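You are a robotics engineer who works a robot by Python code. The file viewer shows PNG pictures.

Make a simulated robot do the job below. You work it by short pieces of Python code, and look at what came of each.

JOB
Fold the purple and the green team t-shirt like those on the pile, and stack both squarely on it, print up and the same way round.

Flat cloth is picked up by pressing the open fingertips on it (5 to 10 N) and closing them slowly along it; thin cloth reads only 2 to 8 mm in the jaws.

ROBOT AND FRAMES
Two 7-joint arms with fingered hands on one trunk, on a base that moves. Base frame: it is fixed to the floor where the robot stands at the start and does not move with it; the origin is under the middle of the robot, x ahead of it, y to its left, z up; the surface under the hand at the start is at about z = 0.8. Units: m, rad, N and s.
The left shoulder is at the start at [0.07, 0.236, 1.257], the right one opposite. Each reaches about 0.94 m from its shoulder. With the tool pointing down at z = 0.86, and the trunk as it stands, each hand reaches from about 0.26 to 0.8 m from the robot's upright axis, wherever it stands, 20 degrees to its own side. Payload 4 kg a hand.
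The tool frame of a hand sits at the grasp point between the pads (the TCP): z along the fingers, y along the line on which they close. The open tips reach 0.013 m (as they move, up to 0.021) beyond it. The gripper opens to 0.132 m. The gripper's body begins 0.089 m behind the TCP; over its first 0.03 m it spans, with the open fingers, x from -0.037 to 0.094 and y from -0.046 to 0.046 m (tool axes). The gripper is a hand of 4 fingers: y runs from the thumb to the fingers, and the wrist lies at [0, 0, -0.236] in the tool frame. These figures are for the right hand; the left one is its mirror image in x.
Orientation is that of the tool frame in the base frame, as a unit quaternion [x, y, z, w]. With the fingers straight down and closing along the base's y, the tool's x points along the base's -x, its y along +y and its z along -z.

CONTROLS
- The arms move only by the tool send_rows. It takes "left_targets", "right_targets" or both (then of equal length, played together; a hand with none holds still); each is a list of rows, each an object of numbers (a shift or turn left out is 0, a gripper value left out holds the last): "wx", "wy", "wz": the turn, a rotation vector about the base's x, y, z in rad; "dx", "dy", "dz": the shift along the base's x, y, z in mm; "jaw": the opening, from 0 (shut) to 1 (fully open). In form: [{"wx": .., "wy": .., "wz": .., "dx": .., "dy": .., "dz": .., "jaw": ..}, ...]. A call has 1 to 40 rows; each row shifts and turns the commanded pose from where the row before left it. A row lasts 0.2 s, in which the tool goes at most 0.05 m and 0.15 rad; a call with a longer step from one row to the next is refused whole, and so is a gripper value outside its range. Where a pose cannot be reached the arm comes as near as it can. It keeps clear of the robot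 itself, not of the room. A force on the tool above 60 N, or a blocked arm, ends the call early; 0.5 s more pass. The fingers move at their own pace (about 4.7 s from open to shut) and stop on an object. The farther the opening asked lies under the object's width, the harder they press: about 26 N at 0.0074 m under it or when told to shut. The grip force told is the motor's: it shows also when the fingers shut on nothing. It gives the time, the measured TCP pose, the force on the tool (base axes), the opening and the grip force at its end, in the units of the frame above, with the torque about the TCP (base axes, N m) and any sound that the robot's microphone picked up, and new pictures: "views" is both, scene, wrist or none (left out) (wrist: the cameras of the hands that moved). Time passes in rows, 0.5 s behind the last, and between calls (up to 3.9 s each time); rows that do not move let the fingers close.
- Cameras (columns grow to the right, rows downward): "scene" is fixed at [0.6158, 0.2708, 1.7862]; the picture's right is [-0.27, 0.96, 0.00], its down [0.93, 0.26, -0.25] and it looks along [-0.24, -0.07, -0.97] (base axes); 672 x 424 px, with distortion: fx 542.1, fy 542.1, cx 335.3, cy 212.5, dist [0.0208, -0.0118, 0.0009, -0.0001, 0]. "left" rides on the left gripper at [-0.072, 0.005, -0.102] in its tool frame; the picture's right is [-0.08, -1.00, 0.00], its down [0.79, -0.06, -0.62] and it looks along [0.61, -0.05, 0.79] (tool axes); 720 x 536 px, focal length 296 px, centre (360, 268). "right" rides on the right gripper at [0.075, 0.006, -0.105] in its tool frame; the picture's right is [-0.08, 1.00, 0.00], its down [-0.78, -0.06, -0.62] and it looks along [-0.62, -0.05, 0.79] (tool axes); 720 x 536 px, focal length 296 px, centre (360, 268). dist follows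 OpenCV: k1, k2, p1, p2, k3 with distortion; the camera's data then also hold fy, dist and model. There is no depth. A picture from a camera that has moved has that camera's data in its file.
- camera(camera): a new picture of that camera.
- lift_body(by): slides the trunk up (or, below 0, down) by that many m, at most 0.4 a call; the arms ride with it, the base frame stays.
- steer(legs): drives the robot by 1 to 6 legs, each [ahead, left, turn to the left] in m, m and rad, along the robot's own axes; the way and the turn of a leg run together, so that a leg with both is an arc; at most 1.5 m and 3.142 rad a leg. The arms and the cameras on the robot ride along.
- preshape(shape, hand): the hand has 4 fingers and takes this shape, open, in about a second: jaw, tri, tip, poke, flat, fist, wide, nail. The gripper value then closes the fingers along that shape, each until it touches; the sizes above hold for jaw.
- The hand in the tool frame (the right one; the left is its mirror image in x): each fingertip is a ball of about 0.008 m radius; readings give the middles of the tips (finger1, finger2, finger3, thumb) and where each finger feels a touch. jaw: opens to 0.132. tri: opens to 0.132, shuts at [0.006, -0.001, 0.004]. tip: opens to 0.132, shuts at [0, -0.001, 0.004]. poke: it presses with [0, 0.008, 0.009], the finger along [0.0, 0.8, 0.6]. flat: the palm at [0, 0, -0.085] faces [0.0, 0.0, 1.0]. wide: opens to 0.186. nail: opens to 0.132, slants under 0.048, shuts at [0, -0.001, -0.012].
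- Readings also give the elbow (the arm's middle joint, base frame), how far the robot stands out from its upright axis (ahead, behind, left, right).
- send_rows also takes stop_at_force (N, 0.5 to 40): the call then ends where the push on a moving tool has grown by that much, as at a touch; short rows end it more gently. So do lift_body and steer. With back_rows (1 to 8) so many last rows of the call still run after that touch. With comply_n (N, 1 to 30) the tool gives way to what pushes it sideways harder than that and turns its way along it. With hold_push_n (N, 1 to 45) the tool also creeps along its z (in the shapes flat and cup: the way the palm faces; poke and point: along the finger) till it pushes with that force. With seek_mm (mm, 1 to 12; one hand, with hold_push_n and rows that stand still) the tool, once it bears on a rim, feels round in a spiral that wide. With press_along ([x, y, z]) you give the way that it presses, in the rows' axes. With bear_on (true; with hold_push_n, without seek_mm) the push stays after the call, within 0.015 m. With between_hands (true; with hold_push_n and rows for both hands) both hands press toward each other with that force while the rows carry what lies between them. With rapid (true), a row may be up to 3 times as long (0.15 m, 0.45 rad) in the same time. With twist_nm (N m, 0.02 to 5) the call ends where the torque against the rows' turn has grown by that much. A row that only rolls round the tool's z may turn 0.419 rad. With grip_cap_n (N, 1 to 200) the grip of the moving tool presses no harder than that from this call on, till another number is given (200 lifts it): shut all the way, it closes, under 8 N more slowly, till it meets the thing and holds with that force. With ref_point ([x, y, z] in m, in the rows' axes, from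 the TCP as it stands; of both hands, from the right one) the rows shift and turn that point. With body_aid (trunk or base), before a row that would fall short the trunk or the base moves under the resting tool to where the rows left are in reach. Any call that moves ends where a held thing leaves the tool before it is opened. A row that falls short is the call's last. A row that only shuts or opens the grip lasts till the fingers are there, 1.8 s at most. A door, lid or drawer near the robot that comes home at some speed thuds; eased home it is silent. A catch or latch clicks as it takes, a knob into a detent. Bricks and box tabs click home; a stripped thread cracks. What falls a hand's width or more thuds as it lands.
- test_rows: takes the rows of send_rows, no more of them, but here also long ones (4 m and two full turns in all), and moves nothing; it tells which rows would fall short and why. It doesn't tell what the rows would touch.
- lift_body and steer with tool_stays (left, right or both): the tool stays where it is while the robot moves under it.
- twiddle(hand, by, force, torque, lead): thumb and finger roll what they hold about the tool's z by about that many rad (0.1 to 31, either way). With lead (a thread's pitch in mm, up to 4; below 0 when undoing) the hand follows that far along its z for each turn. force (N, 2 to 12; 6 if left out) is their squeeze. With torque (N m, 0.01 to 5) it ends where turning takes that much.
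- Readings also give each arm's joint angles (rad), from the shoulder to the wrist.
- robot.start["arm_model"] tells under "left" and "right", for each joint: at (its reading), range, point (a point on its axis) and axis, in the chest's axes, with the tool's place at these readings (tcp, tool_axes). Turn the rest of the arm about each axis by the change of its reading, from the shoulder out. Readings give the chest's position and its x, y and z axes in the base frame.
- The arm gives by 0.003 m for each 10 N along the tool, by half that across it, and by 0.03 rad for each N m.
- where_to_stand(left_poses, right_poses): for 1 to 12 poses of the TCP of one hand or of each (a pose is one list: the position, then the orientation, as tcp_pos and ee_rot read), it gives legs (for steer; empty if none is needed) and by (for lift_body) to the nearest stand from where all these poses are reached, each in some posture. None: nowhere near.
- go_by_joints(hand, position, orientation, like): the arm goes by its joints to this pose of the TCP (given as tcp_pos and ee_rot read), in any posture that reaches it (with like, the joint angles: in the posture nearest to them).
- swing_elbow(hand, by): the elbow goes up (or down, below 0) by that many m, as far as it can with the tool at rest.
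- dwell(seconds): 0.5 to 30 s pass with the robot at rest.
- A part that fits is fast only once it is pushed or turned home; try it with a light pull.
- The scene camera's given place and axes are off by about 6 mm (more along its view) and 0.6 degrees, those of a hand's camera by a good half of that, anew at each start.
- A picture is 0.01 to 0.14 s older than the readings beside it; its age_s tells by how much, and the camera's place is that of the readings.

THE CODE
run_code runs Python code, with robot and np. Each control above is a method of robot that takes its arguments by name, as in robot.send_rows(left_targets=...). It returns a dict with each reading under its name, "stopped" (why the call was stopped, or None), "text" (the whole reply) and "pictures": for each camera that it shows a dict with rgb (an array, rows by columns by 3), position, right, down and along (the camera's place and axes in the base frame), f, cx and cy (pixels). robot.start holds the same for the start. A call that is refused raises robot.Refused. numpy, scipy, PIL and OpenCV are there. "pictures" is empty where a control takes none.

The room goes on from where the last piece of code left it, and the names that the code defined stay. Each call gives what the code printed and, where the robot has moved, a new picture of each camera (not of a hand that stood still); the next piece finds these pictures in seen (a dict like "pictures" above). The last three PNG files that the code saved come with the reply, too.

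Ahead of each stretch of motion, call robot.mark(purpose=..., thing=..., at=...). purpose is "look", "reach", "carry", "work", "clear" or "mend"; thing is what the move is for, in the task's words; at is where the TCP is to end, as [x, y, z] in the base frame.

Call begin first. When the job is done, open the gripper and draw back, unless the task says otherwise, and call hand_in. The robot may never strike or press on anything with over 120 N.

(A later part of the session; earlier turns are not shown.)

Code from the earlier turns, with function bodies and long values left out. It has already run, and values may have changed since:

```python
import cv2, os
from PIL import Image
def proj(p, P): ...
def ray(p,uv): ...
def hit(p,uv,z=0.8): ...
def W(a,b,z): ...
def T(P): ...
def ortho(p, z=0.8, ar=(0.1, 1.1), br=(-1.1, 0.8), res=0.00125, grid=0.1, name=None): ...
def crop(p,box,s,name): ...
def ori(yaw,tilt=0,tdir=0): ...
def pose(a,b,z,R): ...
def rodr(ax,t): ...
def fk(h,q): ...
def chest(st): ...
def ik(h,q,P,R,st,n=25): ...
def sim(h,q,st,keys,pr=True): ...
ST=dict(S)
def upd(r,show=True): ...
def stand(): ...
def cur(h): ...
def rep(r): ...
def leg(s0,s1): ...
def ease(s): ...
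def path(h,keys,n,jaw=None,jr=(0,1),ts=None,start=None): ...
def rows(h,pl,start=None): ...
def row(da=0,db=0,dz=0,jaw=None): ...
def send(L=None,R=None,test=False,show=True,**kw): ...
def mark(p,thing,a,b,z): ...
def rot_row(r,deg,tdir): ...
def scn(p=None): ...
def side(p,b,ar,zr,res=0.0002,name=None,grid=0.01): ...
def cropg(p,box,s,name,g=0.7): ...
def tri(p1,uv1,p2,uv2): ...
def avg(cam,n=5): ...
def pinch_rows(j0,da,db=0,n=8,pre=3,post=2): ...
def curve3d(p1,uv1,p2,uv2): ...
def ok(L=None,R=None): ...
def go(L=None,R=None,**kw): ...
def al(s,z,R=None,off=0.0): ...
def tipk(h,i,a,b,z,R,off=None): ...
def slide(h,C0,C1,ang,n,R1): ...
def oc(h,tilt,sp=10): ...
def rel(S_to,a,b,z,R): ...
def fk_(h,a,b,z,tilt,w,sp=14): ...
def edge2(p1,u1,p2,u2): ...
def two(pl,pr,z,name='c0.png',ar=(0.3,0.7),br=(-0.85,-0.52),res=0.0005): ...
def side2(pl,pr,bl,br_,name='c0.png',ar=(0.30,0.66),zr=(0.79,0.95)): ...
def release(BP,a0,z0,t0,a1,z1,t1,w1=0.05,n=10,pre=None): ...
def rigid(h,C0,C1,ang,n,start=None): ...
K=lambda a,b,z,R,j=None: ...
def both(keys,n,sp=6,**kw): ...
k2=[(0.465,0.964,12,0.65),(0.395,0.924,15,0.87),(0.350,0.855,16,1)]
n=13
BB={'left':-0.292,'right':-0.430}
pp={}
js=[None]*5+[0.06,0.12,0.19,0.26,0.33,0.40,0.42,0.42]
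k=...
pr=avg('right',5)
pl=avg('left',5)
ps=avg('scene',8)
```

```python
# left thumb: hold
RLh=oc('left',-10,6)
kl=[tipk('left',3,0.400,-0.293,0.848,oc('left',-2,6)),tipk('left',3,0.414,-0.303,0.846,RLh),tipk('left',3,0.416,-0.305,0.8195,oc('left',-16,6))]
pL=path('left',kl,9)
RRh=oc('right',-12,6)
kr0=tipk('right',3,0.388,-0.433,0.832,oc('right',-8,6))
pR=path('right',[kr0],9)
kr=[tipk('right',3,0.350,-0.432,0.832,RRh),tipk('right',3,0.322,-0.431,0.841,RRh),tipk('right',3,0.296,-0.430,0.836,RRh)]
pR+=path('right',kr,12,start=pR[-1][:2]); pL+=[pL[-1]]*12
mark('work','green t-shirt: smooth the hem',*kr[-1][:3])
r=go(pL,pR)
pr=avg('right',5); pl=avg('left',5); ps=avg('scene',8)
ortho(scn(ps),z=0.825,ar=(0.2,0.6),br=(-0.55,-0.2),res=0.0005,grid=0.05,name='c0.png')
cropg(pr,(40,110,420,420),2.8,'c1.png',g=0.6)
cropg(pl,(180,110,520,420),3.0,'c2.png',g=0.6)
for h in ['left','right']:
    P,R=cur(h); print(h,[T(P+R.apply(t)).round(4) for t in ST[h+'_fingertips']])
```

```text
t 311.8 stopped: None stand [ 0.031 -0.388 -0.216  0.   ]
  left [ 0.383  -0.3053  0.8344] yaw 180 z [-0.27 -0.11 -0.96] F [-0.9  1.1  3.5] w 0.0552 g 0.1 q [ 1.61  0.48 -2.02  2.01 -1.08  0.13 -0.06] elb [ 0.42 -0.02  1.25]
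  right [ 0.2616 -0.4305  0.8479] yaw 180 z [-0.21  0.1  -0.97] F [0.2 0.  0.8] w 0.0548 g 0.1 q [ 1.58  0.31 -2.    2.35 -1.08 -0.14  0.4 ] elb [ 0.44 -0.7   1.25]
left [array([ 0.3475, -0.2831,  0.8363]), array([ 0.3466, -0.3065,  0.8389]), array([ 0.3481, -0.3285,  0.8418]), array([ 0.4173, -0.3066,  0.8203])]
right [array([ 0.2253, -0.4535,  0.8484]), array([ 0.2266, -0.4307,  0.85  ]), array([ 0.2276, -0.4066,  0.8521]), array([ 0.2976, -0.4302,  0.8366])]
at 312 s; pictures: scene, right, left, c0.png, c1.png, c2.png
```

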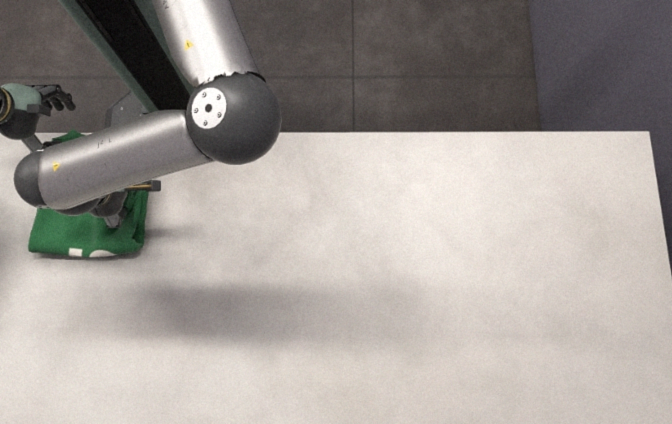

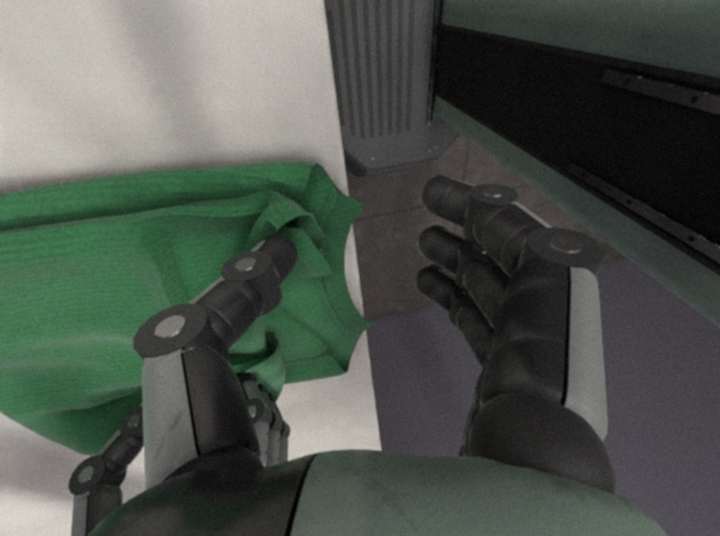

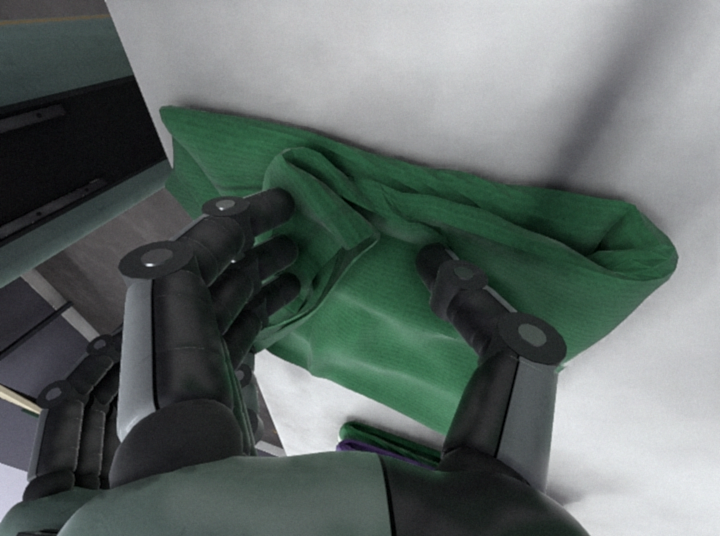

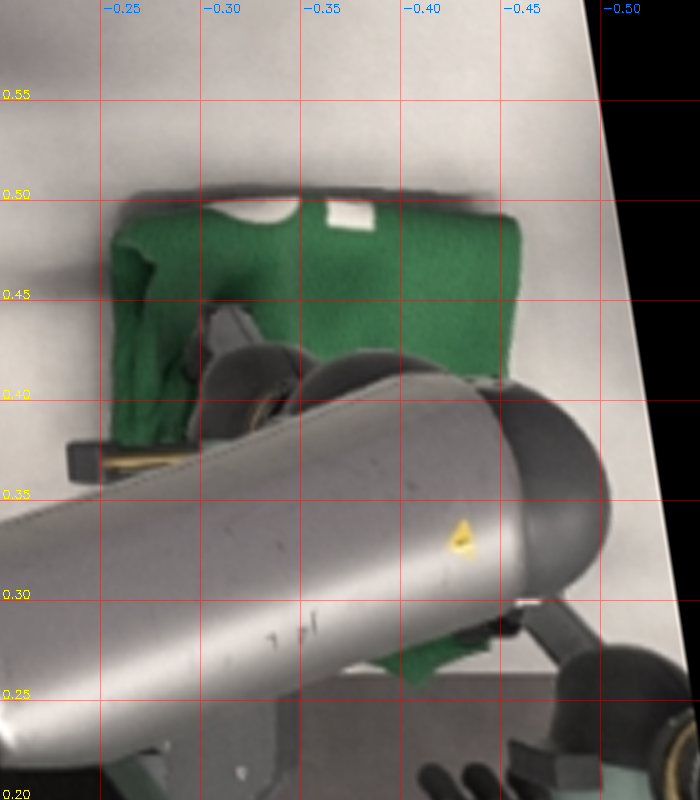

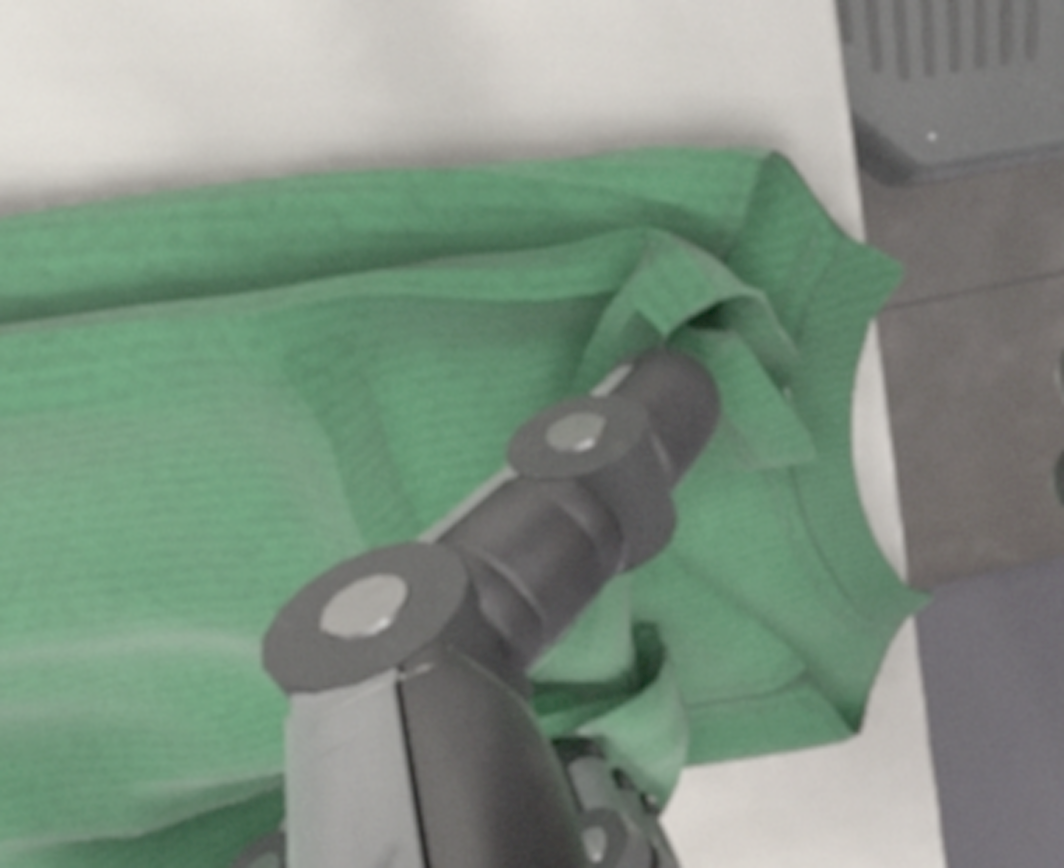

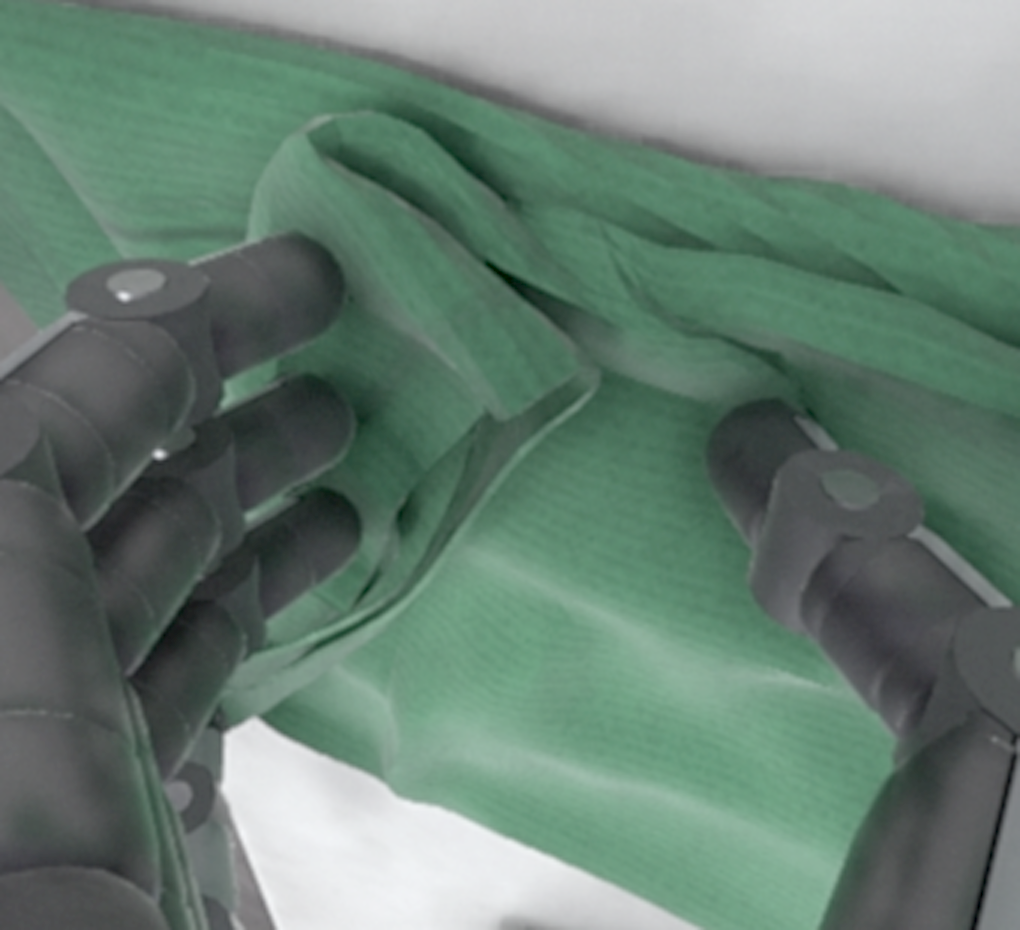

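```python
n=10
RRh=oc('right',-13,11)
kr=[tipk('right',3,0.279,-0.446,0.833,oc('right',-12,8)),tipk('right',3,0.289,-0.440,0.838,RRh),tipk('right',3,0.297,-0.434,0.829,RRh),tipk('right',3,0.297,-0.434,0.8155,RRh)]
pR=path('right',kr,n)
offL=[0,-0.010-0.043,0.004]; RLh=oc('left',-14,11)
kl=[tipk('left',3,0.415,-0.307,0.832,oc('left',-16,7),off=[0,-0.042,0.004]),tipk('left',3,0.400,-0.318,0.829,RLh,off=offL)]
pL=path('left',kl,n,jaw=0.65,jr=(0.3,1),ts=[0,0.35,1])
r=go(pL,pR)
pr=avg('right',5); pl=avg('left',5); ps=avg('scene',8)
cropg(pr,(60,130,400,440),3.0,'c1.png',g=0.6)
cropg(pl,(220,110,560,420),3.0,'c2.png',g=0.6)
for h in ['left','right']:
    P,R=cur(h); print(h,[T(P+R.apply(t)).round(4) for t in ST[h+'_fingertips']])
```

```text
t 314.4 stopped: None stand [ 0.031 -0.388 -0.216  0.   ]
  left [ 0.3497 -0.3168  0.8447] yaw 180 z [-0.24 -0.19 -0.95] F [-0.1  1.1  0.5] w 0.0828 g 0.0 q [ 1.58  0.56 -1.99  2.17 -1.03  0.03  0.  ] elb [0.41 0.01 1.25]
  right [ 0.2616 -0.4344  0.8291] yaw -180 z [-0.22  0.19 -0.96] F [ 0.9 -0.7  5.4] w 0.0544 g 0.1 q [ 1.5   0.42 -2.03  2.34 -1.   -0.21  0.24] elb [ 0.42 -0.74  1.22]
left [array([ 0.2988, -0.2956,  0.8479]), array([ 0.2988, -0.3174,  0.8531]), array([ 0.2999, -0.3404,  0.8575]), array([ 0.4002, -0.3181,  0.8283])]
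right [array([ 0.225 , -0.457 ,  0.8284]), array([ 0.2266, -0.4345,  0.8319]), array([ 0.2281, -0.4106,  0.836 ]), array([ 0.2974, -0.4336,  0.8172])]
at 314 s; pictures: scene, right, left, c1.png, c2.png
```

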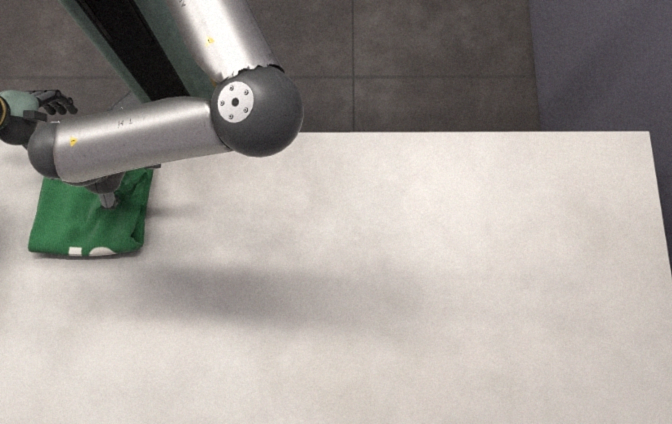

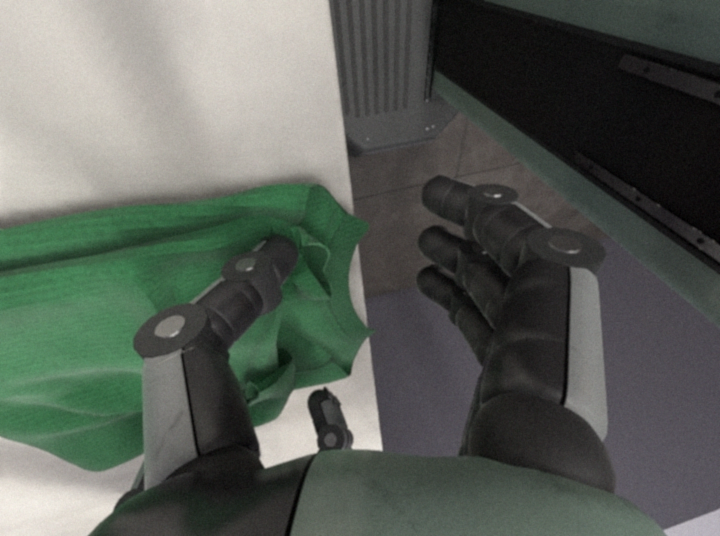

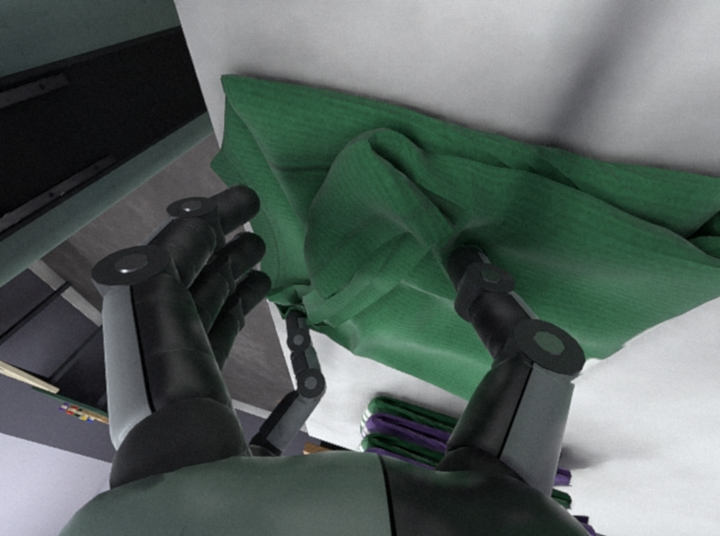

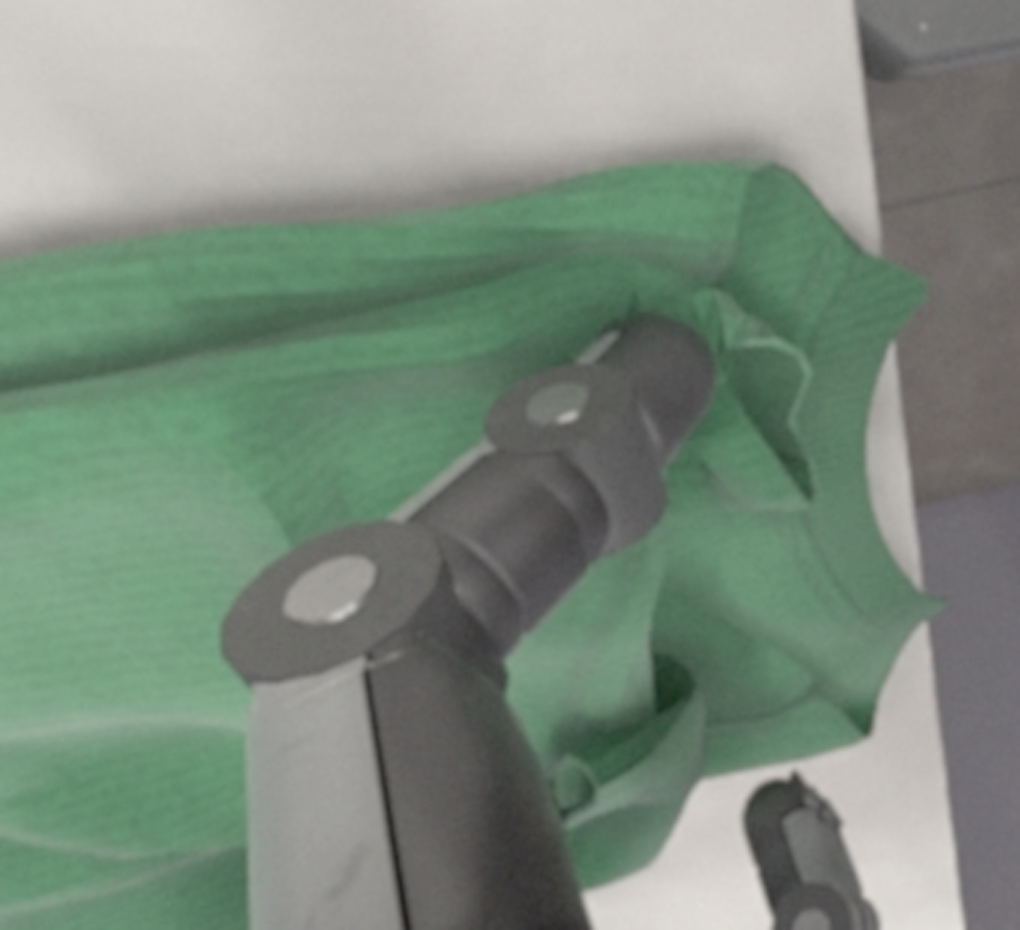

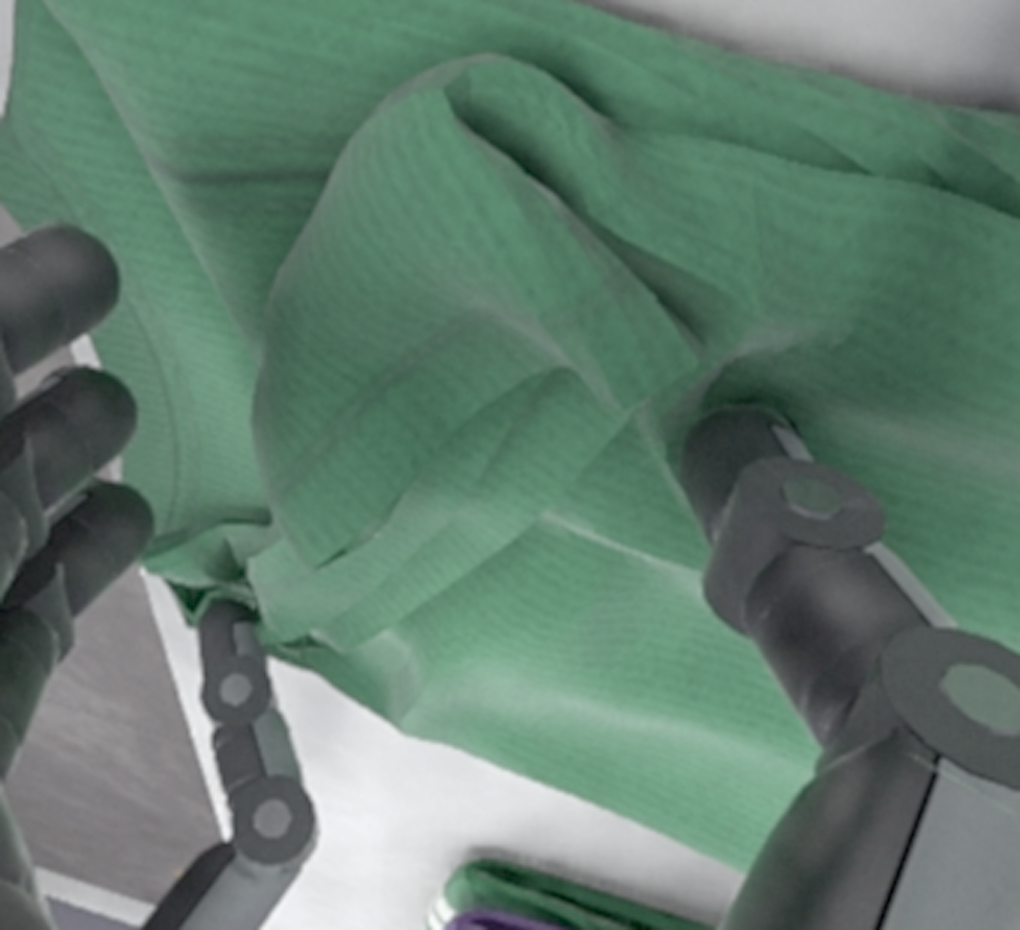

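```python
pr=avg('right',12); pl=avg('left',12)
def enh(p,box,s,name):
    x0,y0,x1,y1=box; g=p['rgb'][y0:y1,x0:x1].astype(float); m=(g[...,1]>g[...,0]*1.25)
    lo,hi=np.percentile(g[...,1][m],[1,99.5]); v=np.clip((g[...,1]-lo*0.8)/(hi-lo*0.8),0,1)
    im=np.where(m[...,None],np.stack([v*0.75,v,v*0.75],-1)*255,g*0.9).astype(np.uint8)
    Image.fromarray(cv2.resize(im,None,fx=s,fy=s,interpolation=cv2.INTER_CUBIC)).save(name)
enh(pl,(260,200,470,370),5,'c1.png'); enh(pr,(200,200,350,430),4.5,'c2.png')
for u in [(431,249),(401,281),(370,303),(347,320),(333,327),(322,322),(304,297),(309,322),(326,298),(454,231),(305,250),(381,129)]:
    print(u,[T(hit(pl,u,z))[:2].round(3).tolist() for z in (0.815,0.825,0.835,0.845)], [proj(pr,hit(pl,u,z)).round(0).tolist() for z in (0.815,0.825,0.835,0.845)])
```

```text
(431, 249) [[0.38, -0.33], [0.379, -0.321], [0.378, -0.312], [0.377, -0.302]] [[199.0, 383.0], [205.0, 401.0], [212.0, 419.0], [218.0, 438.0]]
(401, 281) [[0.37, -0.36], [0.37, -0.348], [0.37, -0.337], [0.369, -0.325]] [[192.0, 361.0], [200.0, 383.0], [208.0, 405.0], [215.0, 427.0]]
(370, 303) [[0.355, -0.39], [0.356, -0.376], [0.357, -0.361], [0.358, -0.347]] [[194.0, 330.0], [203.0, 358.0], [211.0, 386.0], [219.0, 411.0]]
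(347, 320) [[0.34, -0.42], [0.342, -0.403], [0.344, -0.386], [0.347, -0.369]] [[195.0, 291.0], [205.0, 328.0], [214.0, 363.0], [222.0, 394.0]]
(333, 327) [[0.329, -0.436], [0.332, -0.418], [0.335, -0.399], [0.338, -0.381]] [[203.0, 263.0], [212.0, 307.0], [221.0, 346.0], [228.0, 382.0]]
(322, 322) [[0.32, -0.433], [0.324, -0.415], [0.328, -0.397], [0.332, -0.379]] [[227.0, 263.0], [233.0, 306.0], [238.0, 345.0], [243.0, 380.0]]
(304, 297) [[0.306, -0.405], [0.312, -0.389], [0.317, -0.373], [0.322, -0.358]] [[275.0, 293.0], [274.0, 327.0], [274.0, 359.0], [274.0, 389.0]]
(309, 322) [[0.308, -0.439], [0.313, -0.42], [0.318, -0.402], [0.323, -0.383]] [[248.0, 248.0], [251.0, 294.0], [254.0, 335.0], [257.0, 373.0]]
(326, 298) [[0.323, -0.398], [0.327, -0.383], [0.331, -0.368], [0.334, -0.353]] [[246.0, 308.0], [249.0, 339.0], [252.0, 369.0], [255.0, 398.0]]
(454, 231) [[0.388, -0.315], [0.386, -0.308], [0.384, -0.3], [0.382, -0.292]] [[198.0, 393.0], [205.0, 409.0], [211.0, 426.0], [217.0, 443.0]]
(305, 250) [[0.311, -0.354], [0.315, -0.343], [0.32, -0.332], [0.325, -0.32]] [[291.0, 341.0], [289.0, 364.0], [287.0, 387.0], [285.0, 410.0]]
(381, 129) [[0.347, -0.276], [0.349, -0.271], [0.35, -0.267], [0.352, -0.262]] [[271.0, 396.0], [271.0, 410.0], [271.0, 425.0], [271.0, 440.0]]
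at 314 s; pictures: c1.png, c2.png
```

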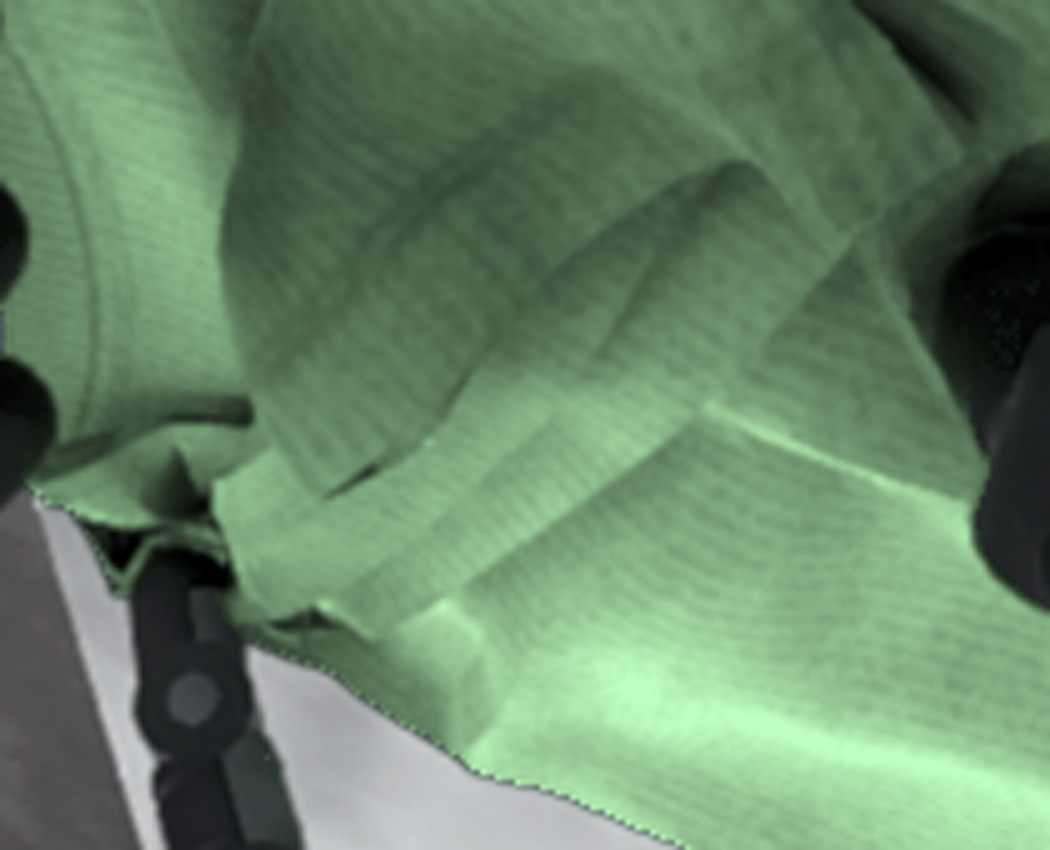

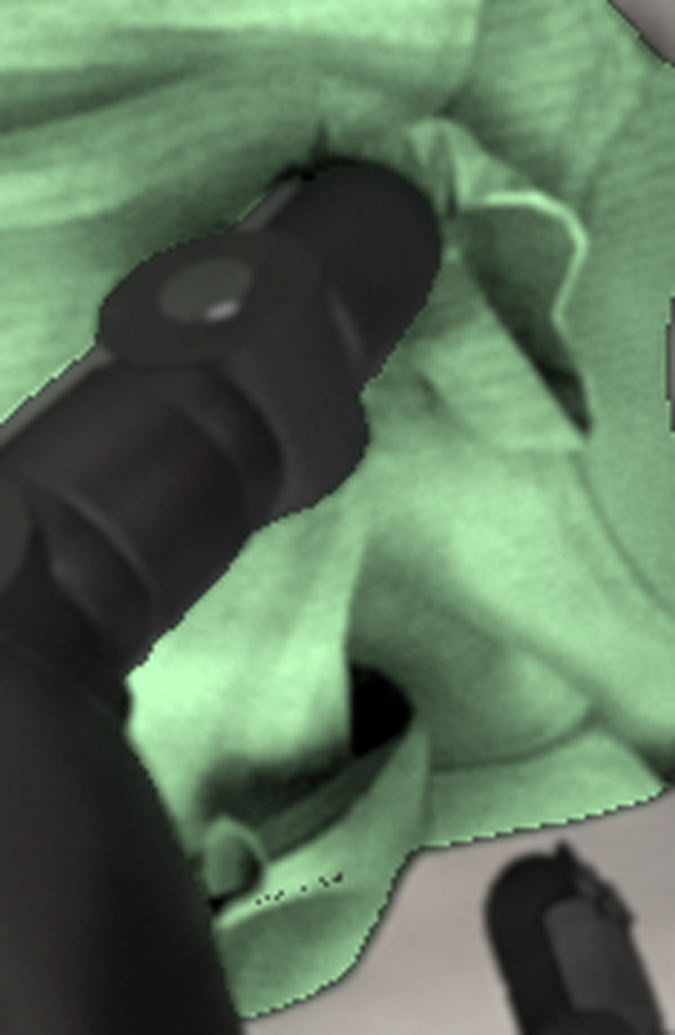

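```python
n=16
offL=[0,-0.010-0.013,0.004]; RLh=oc('left',-18,18)
kl=[tipk('left',3,0.404,-0.316,0.846,oc('left',-14,12)),tipk('left',3,0.436,-0.312,0.850,RLh,off=[0,-0.03,0.004]),tipk('left',3,0.438,-0.312,0.8195,RLh,off=offL)]
pL=path('left',kl,n,jaw=0.2,jr=(0.1,1),ts=[0,0.2,0.65,1])
offR=[0,-0.010-0.043,0.004]; RRh=oc('right',-14,11)
kr=[tipk('right',3,0.299,-0.436,0.845,oc('right',-13,11)),tipk('right',3,0.34,-0.41,0.858,RRh,off=[0,-0.045,0.004]),tipk('right',3,0.372,-0.385,0.845,RRh,off=offR),tipk('right',3,0.371,-0.384,0.825,RRh,off=offR)]
pR=path('right',kr,n,jaw=0.65,jr=(0.3,1),ts=[0,0.25,0.55,0.82,1])
mark('work','green t-shirt: smooth the hem',*kr[-1][:3])
r=go(pL,pR)
pr=avg('right',8); pl=avg('left',8)
enh(pr,(190,170,430,410),4.2,'c1.png'); enh(pl,(60,120,420,400),3,'c2.png')
for h in ['left','right']:
    P,R=cur(h); print(h,[T(P+R.apply(t)).round(4) for t in ST[h+'_fingertips']])
```

```text
t 318.1 stopped: None stand [ 0.031 -0.388 -0.216  0.   ]
  left [ 0.4174 -0.3109  0.8311] yaw -180 z [-0.29 -0.31 -0.91] F [-0.3  0.5  2.5] w 0.0268 g 0.0 q [ 1.55  0.62 -1.99  1.91 -0.95  0.22 -0.24] elb [0.4  0.02 1.24]
  right [ 0.3203 -0.385   0.8398] yaw 180 z [-0.24  0.2  -0.95] F [-0.  -0.1  1. ] w 0.0826 g 0.1 q [ 1.55  0.32 -1.96  2.13 -0.99 -0.02  0.2 ] elb [ 0.44 -0.71  1.24]
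left [array([ 0.394 , -0.2907,  0.8262]), array([ 0.396 , -0.3124,  0.8332]), array([ 0.398 , -0.3349,  0.8399]), array([ 0.4379, -0.3114,  0.8209])]
right [array([ 0.269 , -0.4059,  0.8438]), array([ 0.2712, -0.3836,  0.8464]), array([ 0.2715, -0.3611,  0.8524]), array([ 0.3701, -0.3836,  0.8225])]
at 318 s; pictures: scene, right, left, c1.png, c2.png
```

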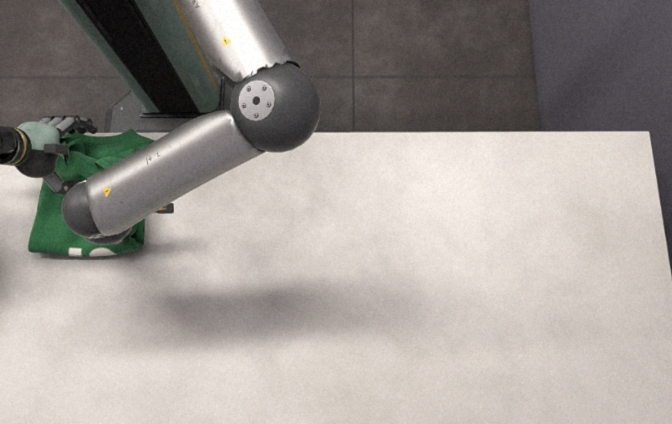

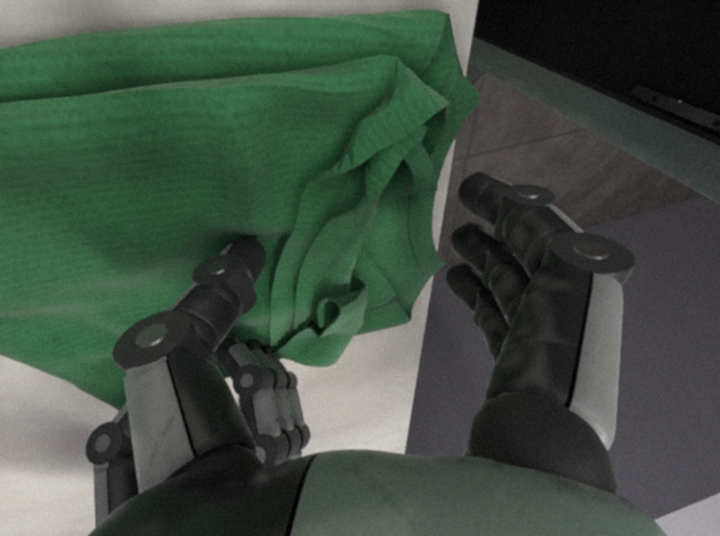

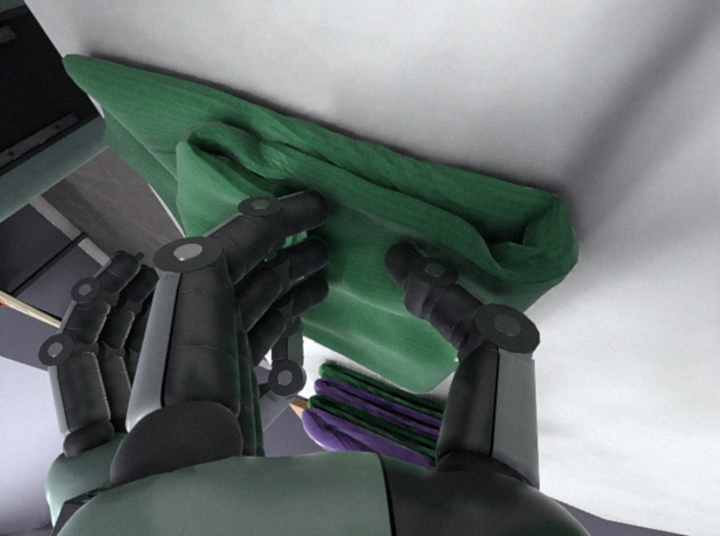

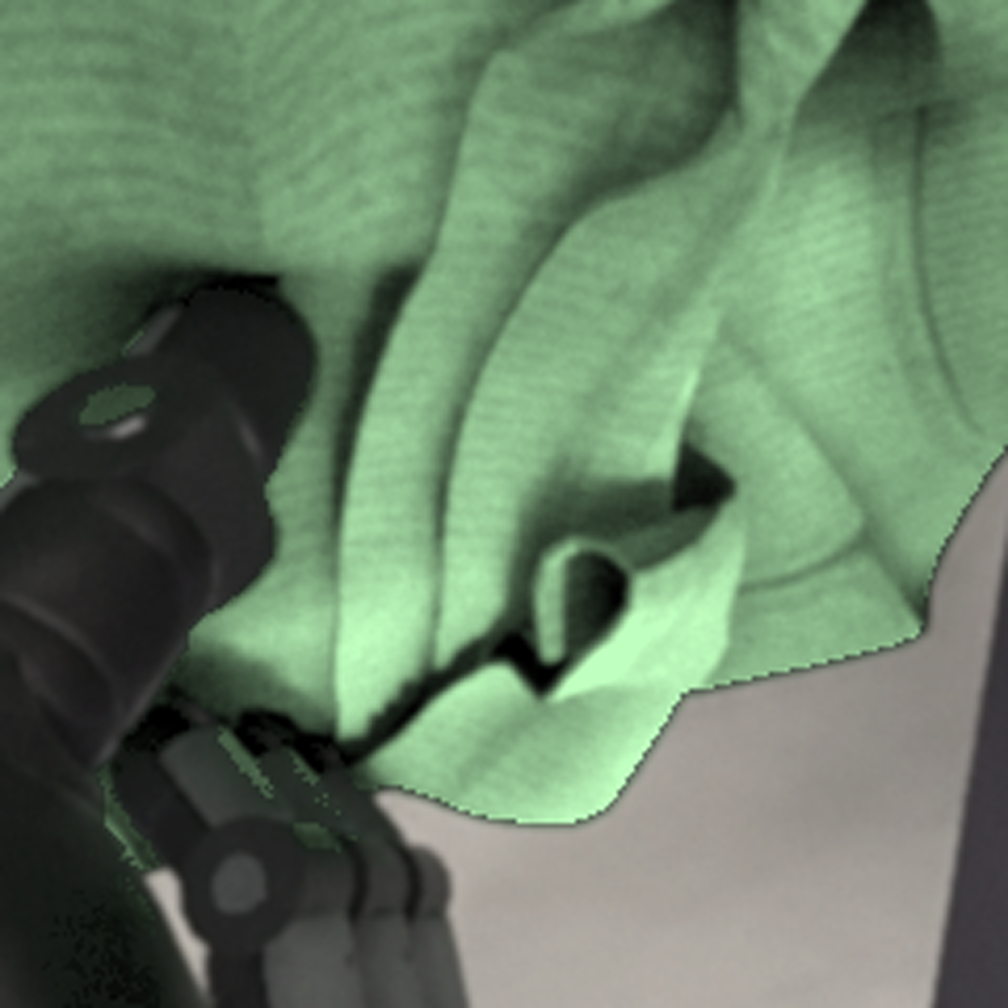

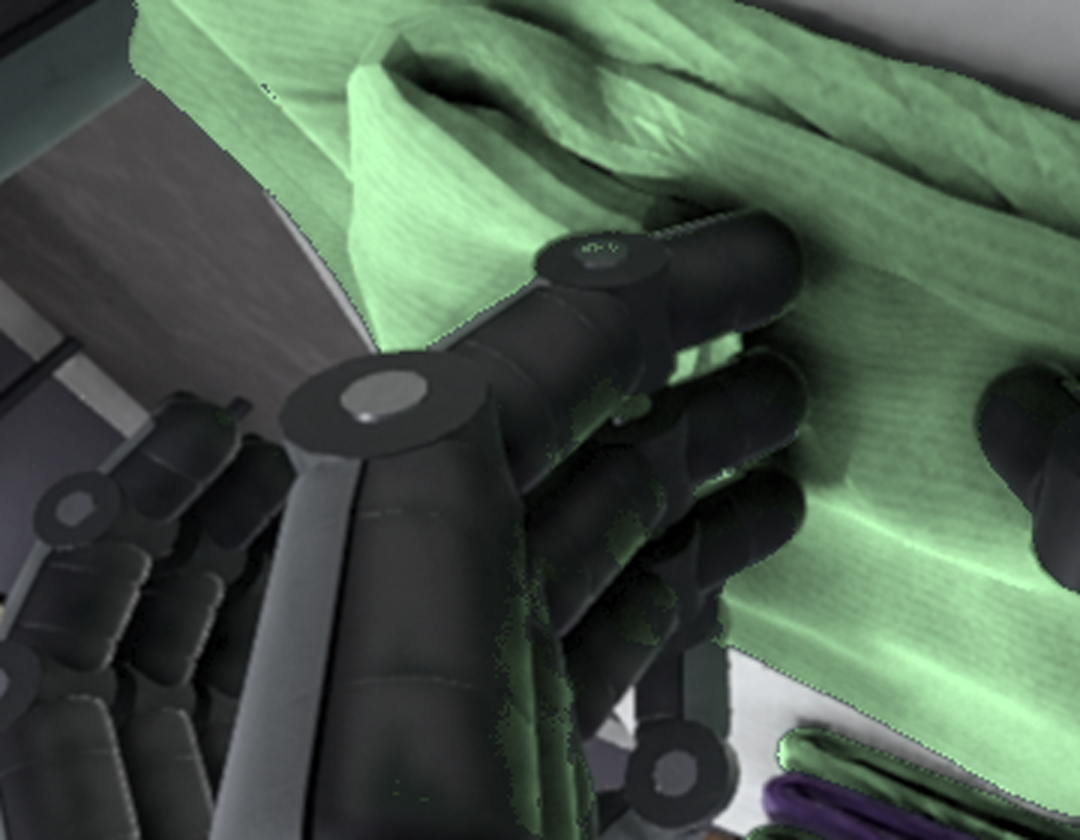

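```python
n=13
kr=[tipk('right',3,0.349,-0.379,0.8225,RRh),tipk('right',3,0.334,-0.374,0.829,RRh),tipk('right',3,0.313,-0.368,0.838,RRh),tipk('right',3,0.288,-0.366,0.832,RRh)]
r=go([row(dz=-0.001)]+[row()]*(n-1),rows('right',path('right',kr,n)))
pr=avg('right',8); pl=avg('left',8); ps=avg('scene',8)
enh(pr,(20,0,420,400),2.6,'c1.png'); enh(pl,(60,60,420,400),3,'c2.png')
ortho(scn(ps),z=0.822,ar=(0.2,0.6),br=(-0.55,-0.2),res=0.0005,grid=0.05,name='c0.png')
```

```text
t 321.8 stopped: None stand [ 0.031 -0.388 -0.216  0.003]
  left [ 0.4175 -0.3104  0.8302] yaw -180 z [-0.29 -0.31 -0.91] F [-0.7  0.1  3.6] w 0.0276 g 0.1 q [ 1.54  0.62 -2.    1.9  -0.94  0.22 -0.25] elb [0.4  0.02 1.24]
  right [ 0.2386 -0.3676  0.849 ] yaw 180 z [-0.24  0.19 -0.95] F [ 0.2 -0.3  0.9] w 0.0828 g 0.0 q [ 1.51  0.19 -1.95  2.29 -1.02 -0.18  0.45] elb [ 0.44 -0.66  1.23]
at 322 s; pictures: scene, right, c1.png, c2.png, c0.png
```

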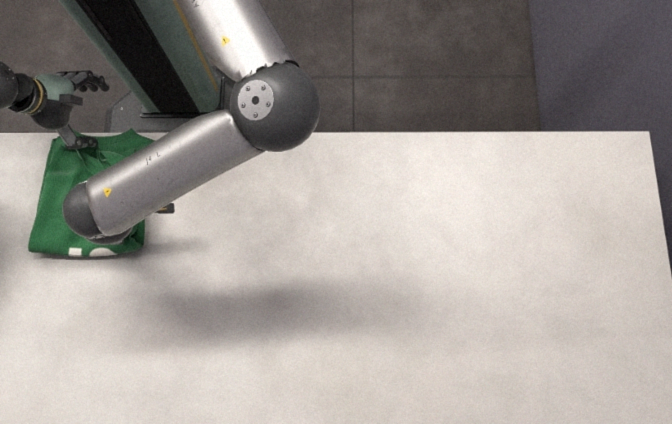

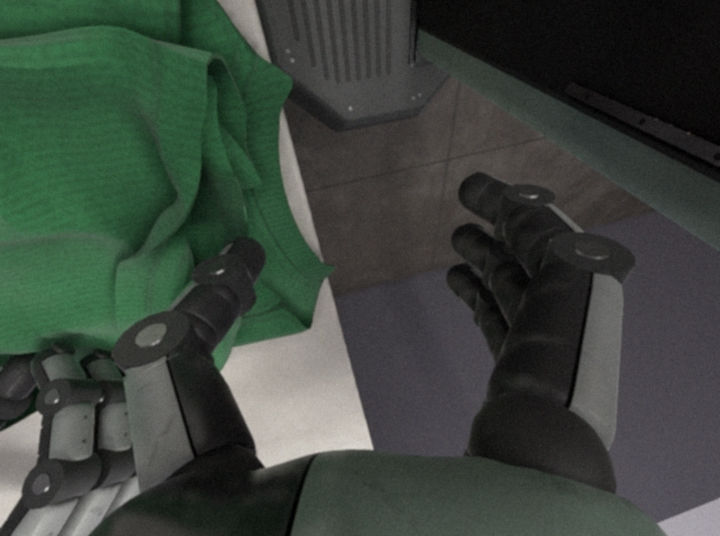

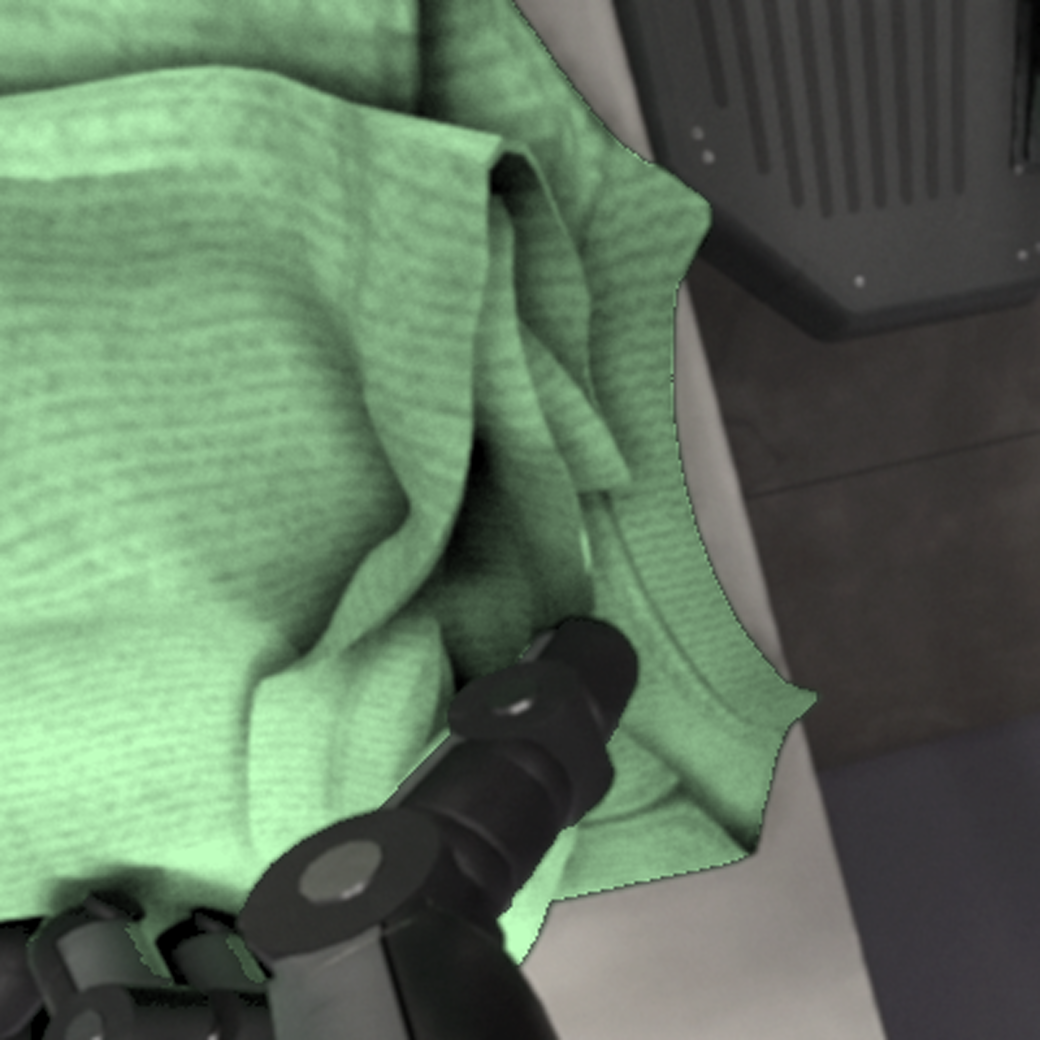

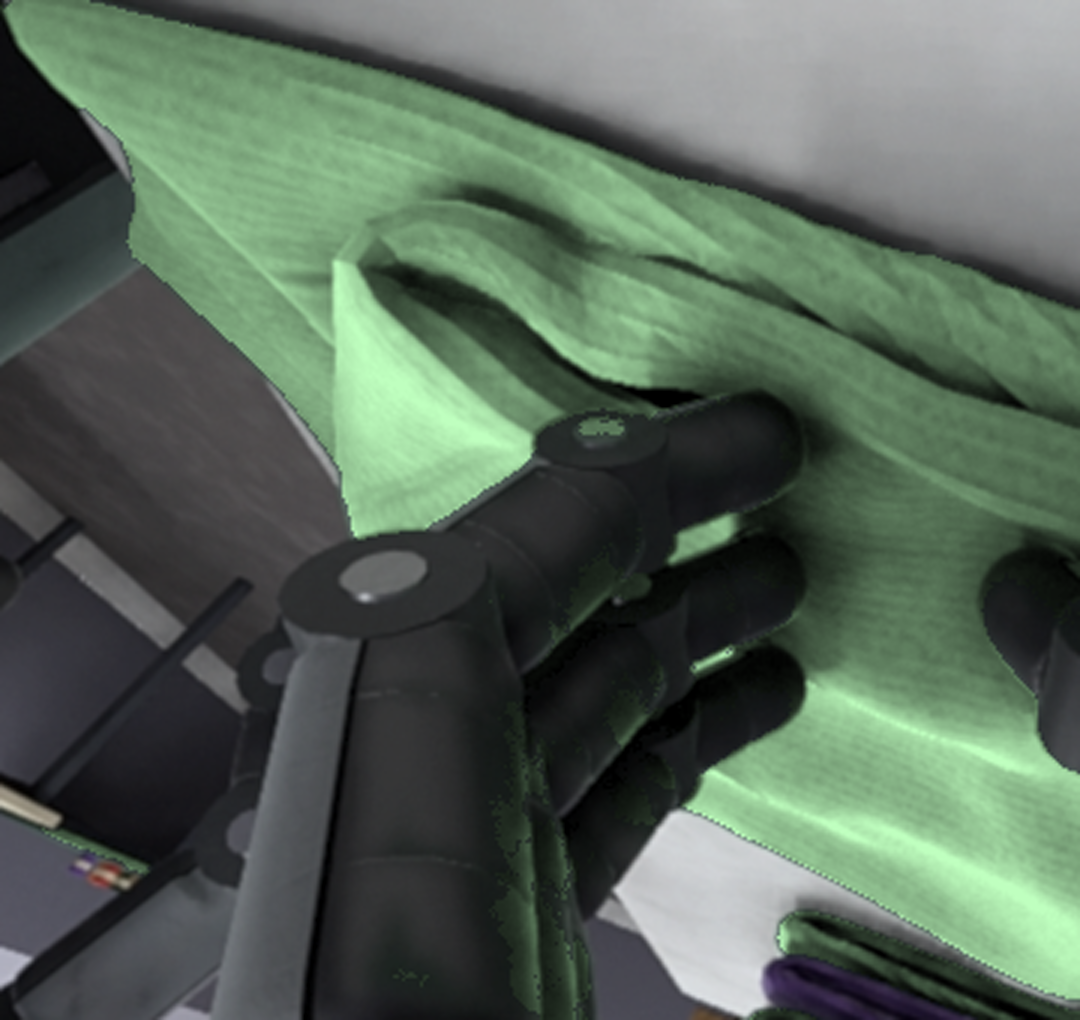

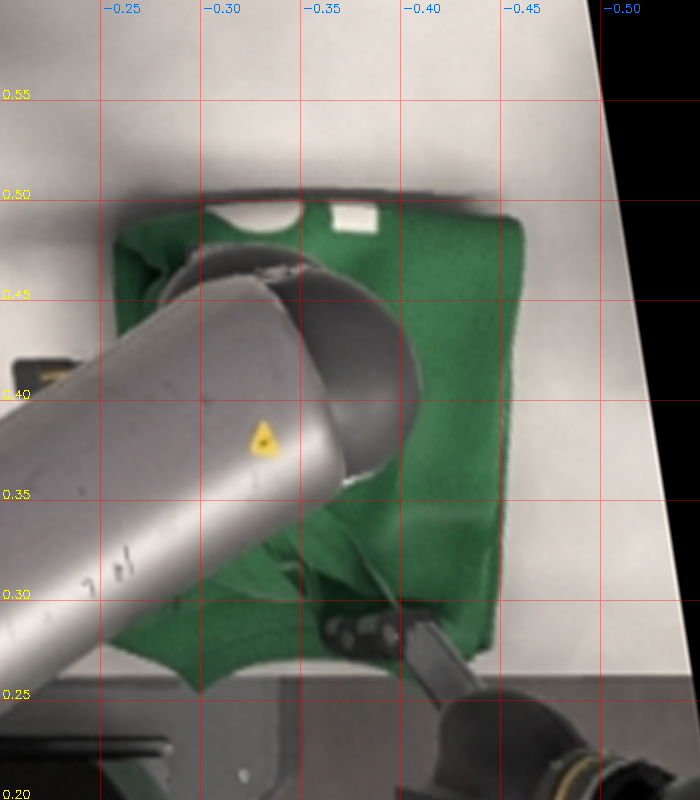

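```python
S=scn(ps)
cropg(ps,(50,125,150,195),10,'c0.png',g=0.6)
for u in [(208,65),(201,173),(189,215),(165,238),(143,254),(119,263),(116,300),(118,327),(178,197)]:
    print(u,[T(hit(pr,u,z))[:2].round(3).tolist() for z in (0.815,0.825,0.835,0.845)], [((proj(S,hit(pr,u,z))-[50,125])*10).round(0).tolist() for z in (0.815,0.825,0.835,0.845)])
```

```text
(208, 65) [[0.275, -0.435], [0.273, -0.437], [0.272, -0.439], [0.27, -0.441]] [[96.0, 150.0], [60.0, 121.0], [23.0, 92.0], [-14.0, 62.0]]
(201, 173) [[0.294, -0.4], [0.29, -0.405], [0.287, -0.41], [0.284, -0.415]] [[269.0, 241.0], [220.0, 206.0], [170.0, 169.0], [119.0, 133.0]]
(189, 215) [[0.307, -0.382], [0.303, -0.389], [0.299, -0.395], [0.294, -0.401]] [[355.0, 309.0], [300.0, 268.0], [243.0, 227.0], [186.0, 184.0]]
(165, 238) [[0.323, -0.373], [0.317, -0.38], [0.311, -0.387], [0.306, -0.395]] [[395.0, 386.0], [336.0, 339.0], [277.0, 292.0], [216.0, 244.0]]
(143, 254) [[0.336, -0.367], [0.329, -0.375], [0.323, -0.382], [0.316, -0.39]] [[420.0, 453.0], [359.0, 402.0], [297.0, 349.0], [235.0, 296.0]]
(119, 263) [[0.348, -0.365], [0.341, -0.373], [0.333, -0.381], [0.325, -0.388]] [[423.0, 515.0], [362.0, 458.0], [300.0, 401.0], [237.0, 343.0]]
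(116, 300) [[0.365, -0.342], [0.356, -0.351], [0.347, -0.361], [0.338, -0.371]] [[539.0, 600.0], [469.0, 537.0], [398.0, 473.0], [326.0, 408.0]]
(118, 327) [[0.378, -0.32], [0.368, -0.332], [0.358, -0.343], [0.348, -0.355]] [[647.0, 667.0], [569.0, 598.0], [490.0, 529.0], [409.0, 459.0]]
(178, 197) [[0.307, -0.392], [0.303, -0.397], [0.298, -0.403], [0.294, -0.409]] [[304.0, 308.0], [253.0, 267.0], [200.0, 226.0], [146.0, 184.0]]
at 322 s; pictures: c0.png
```

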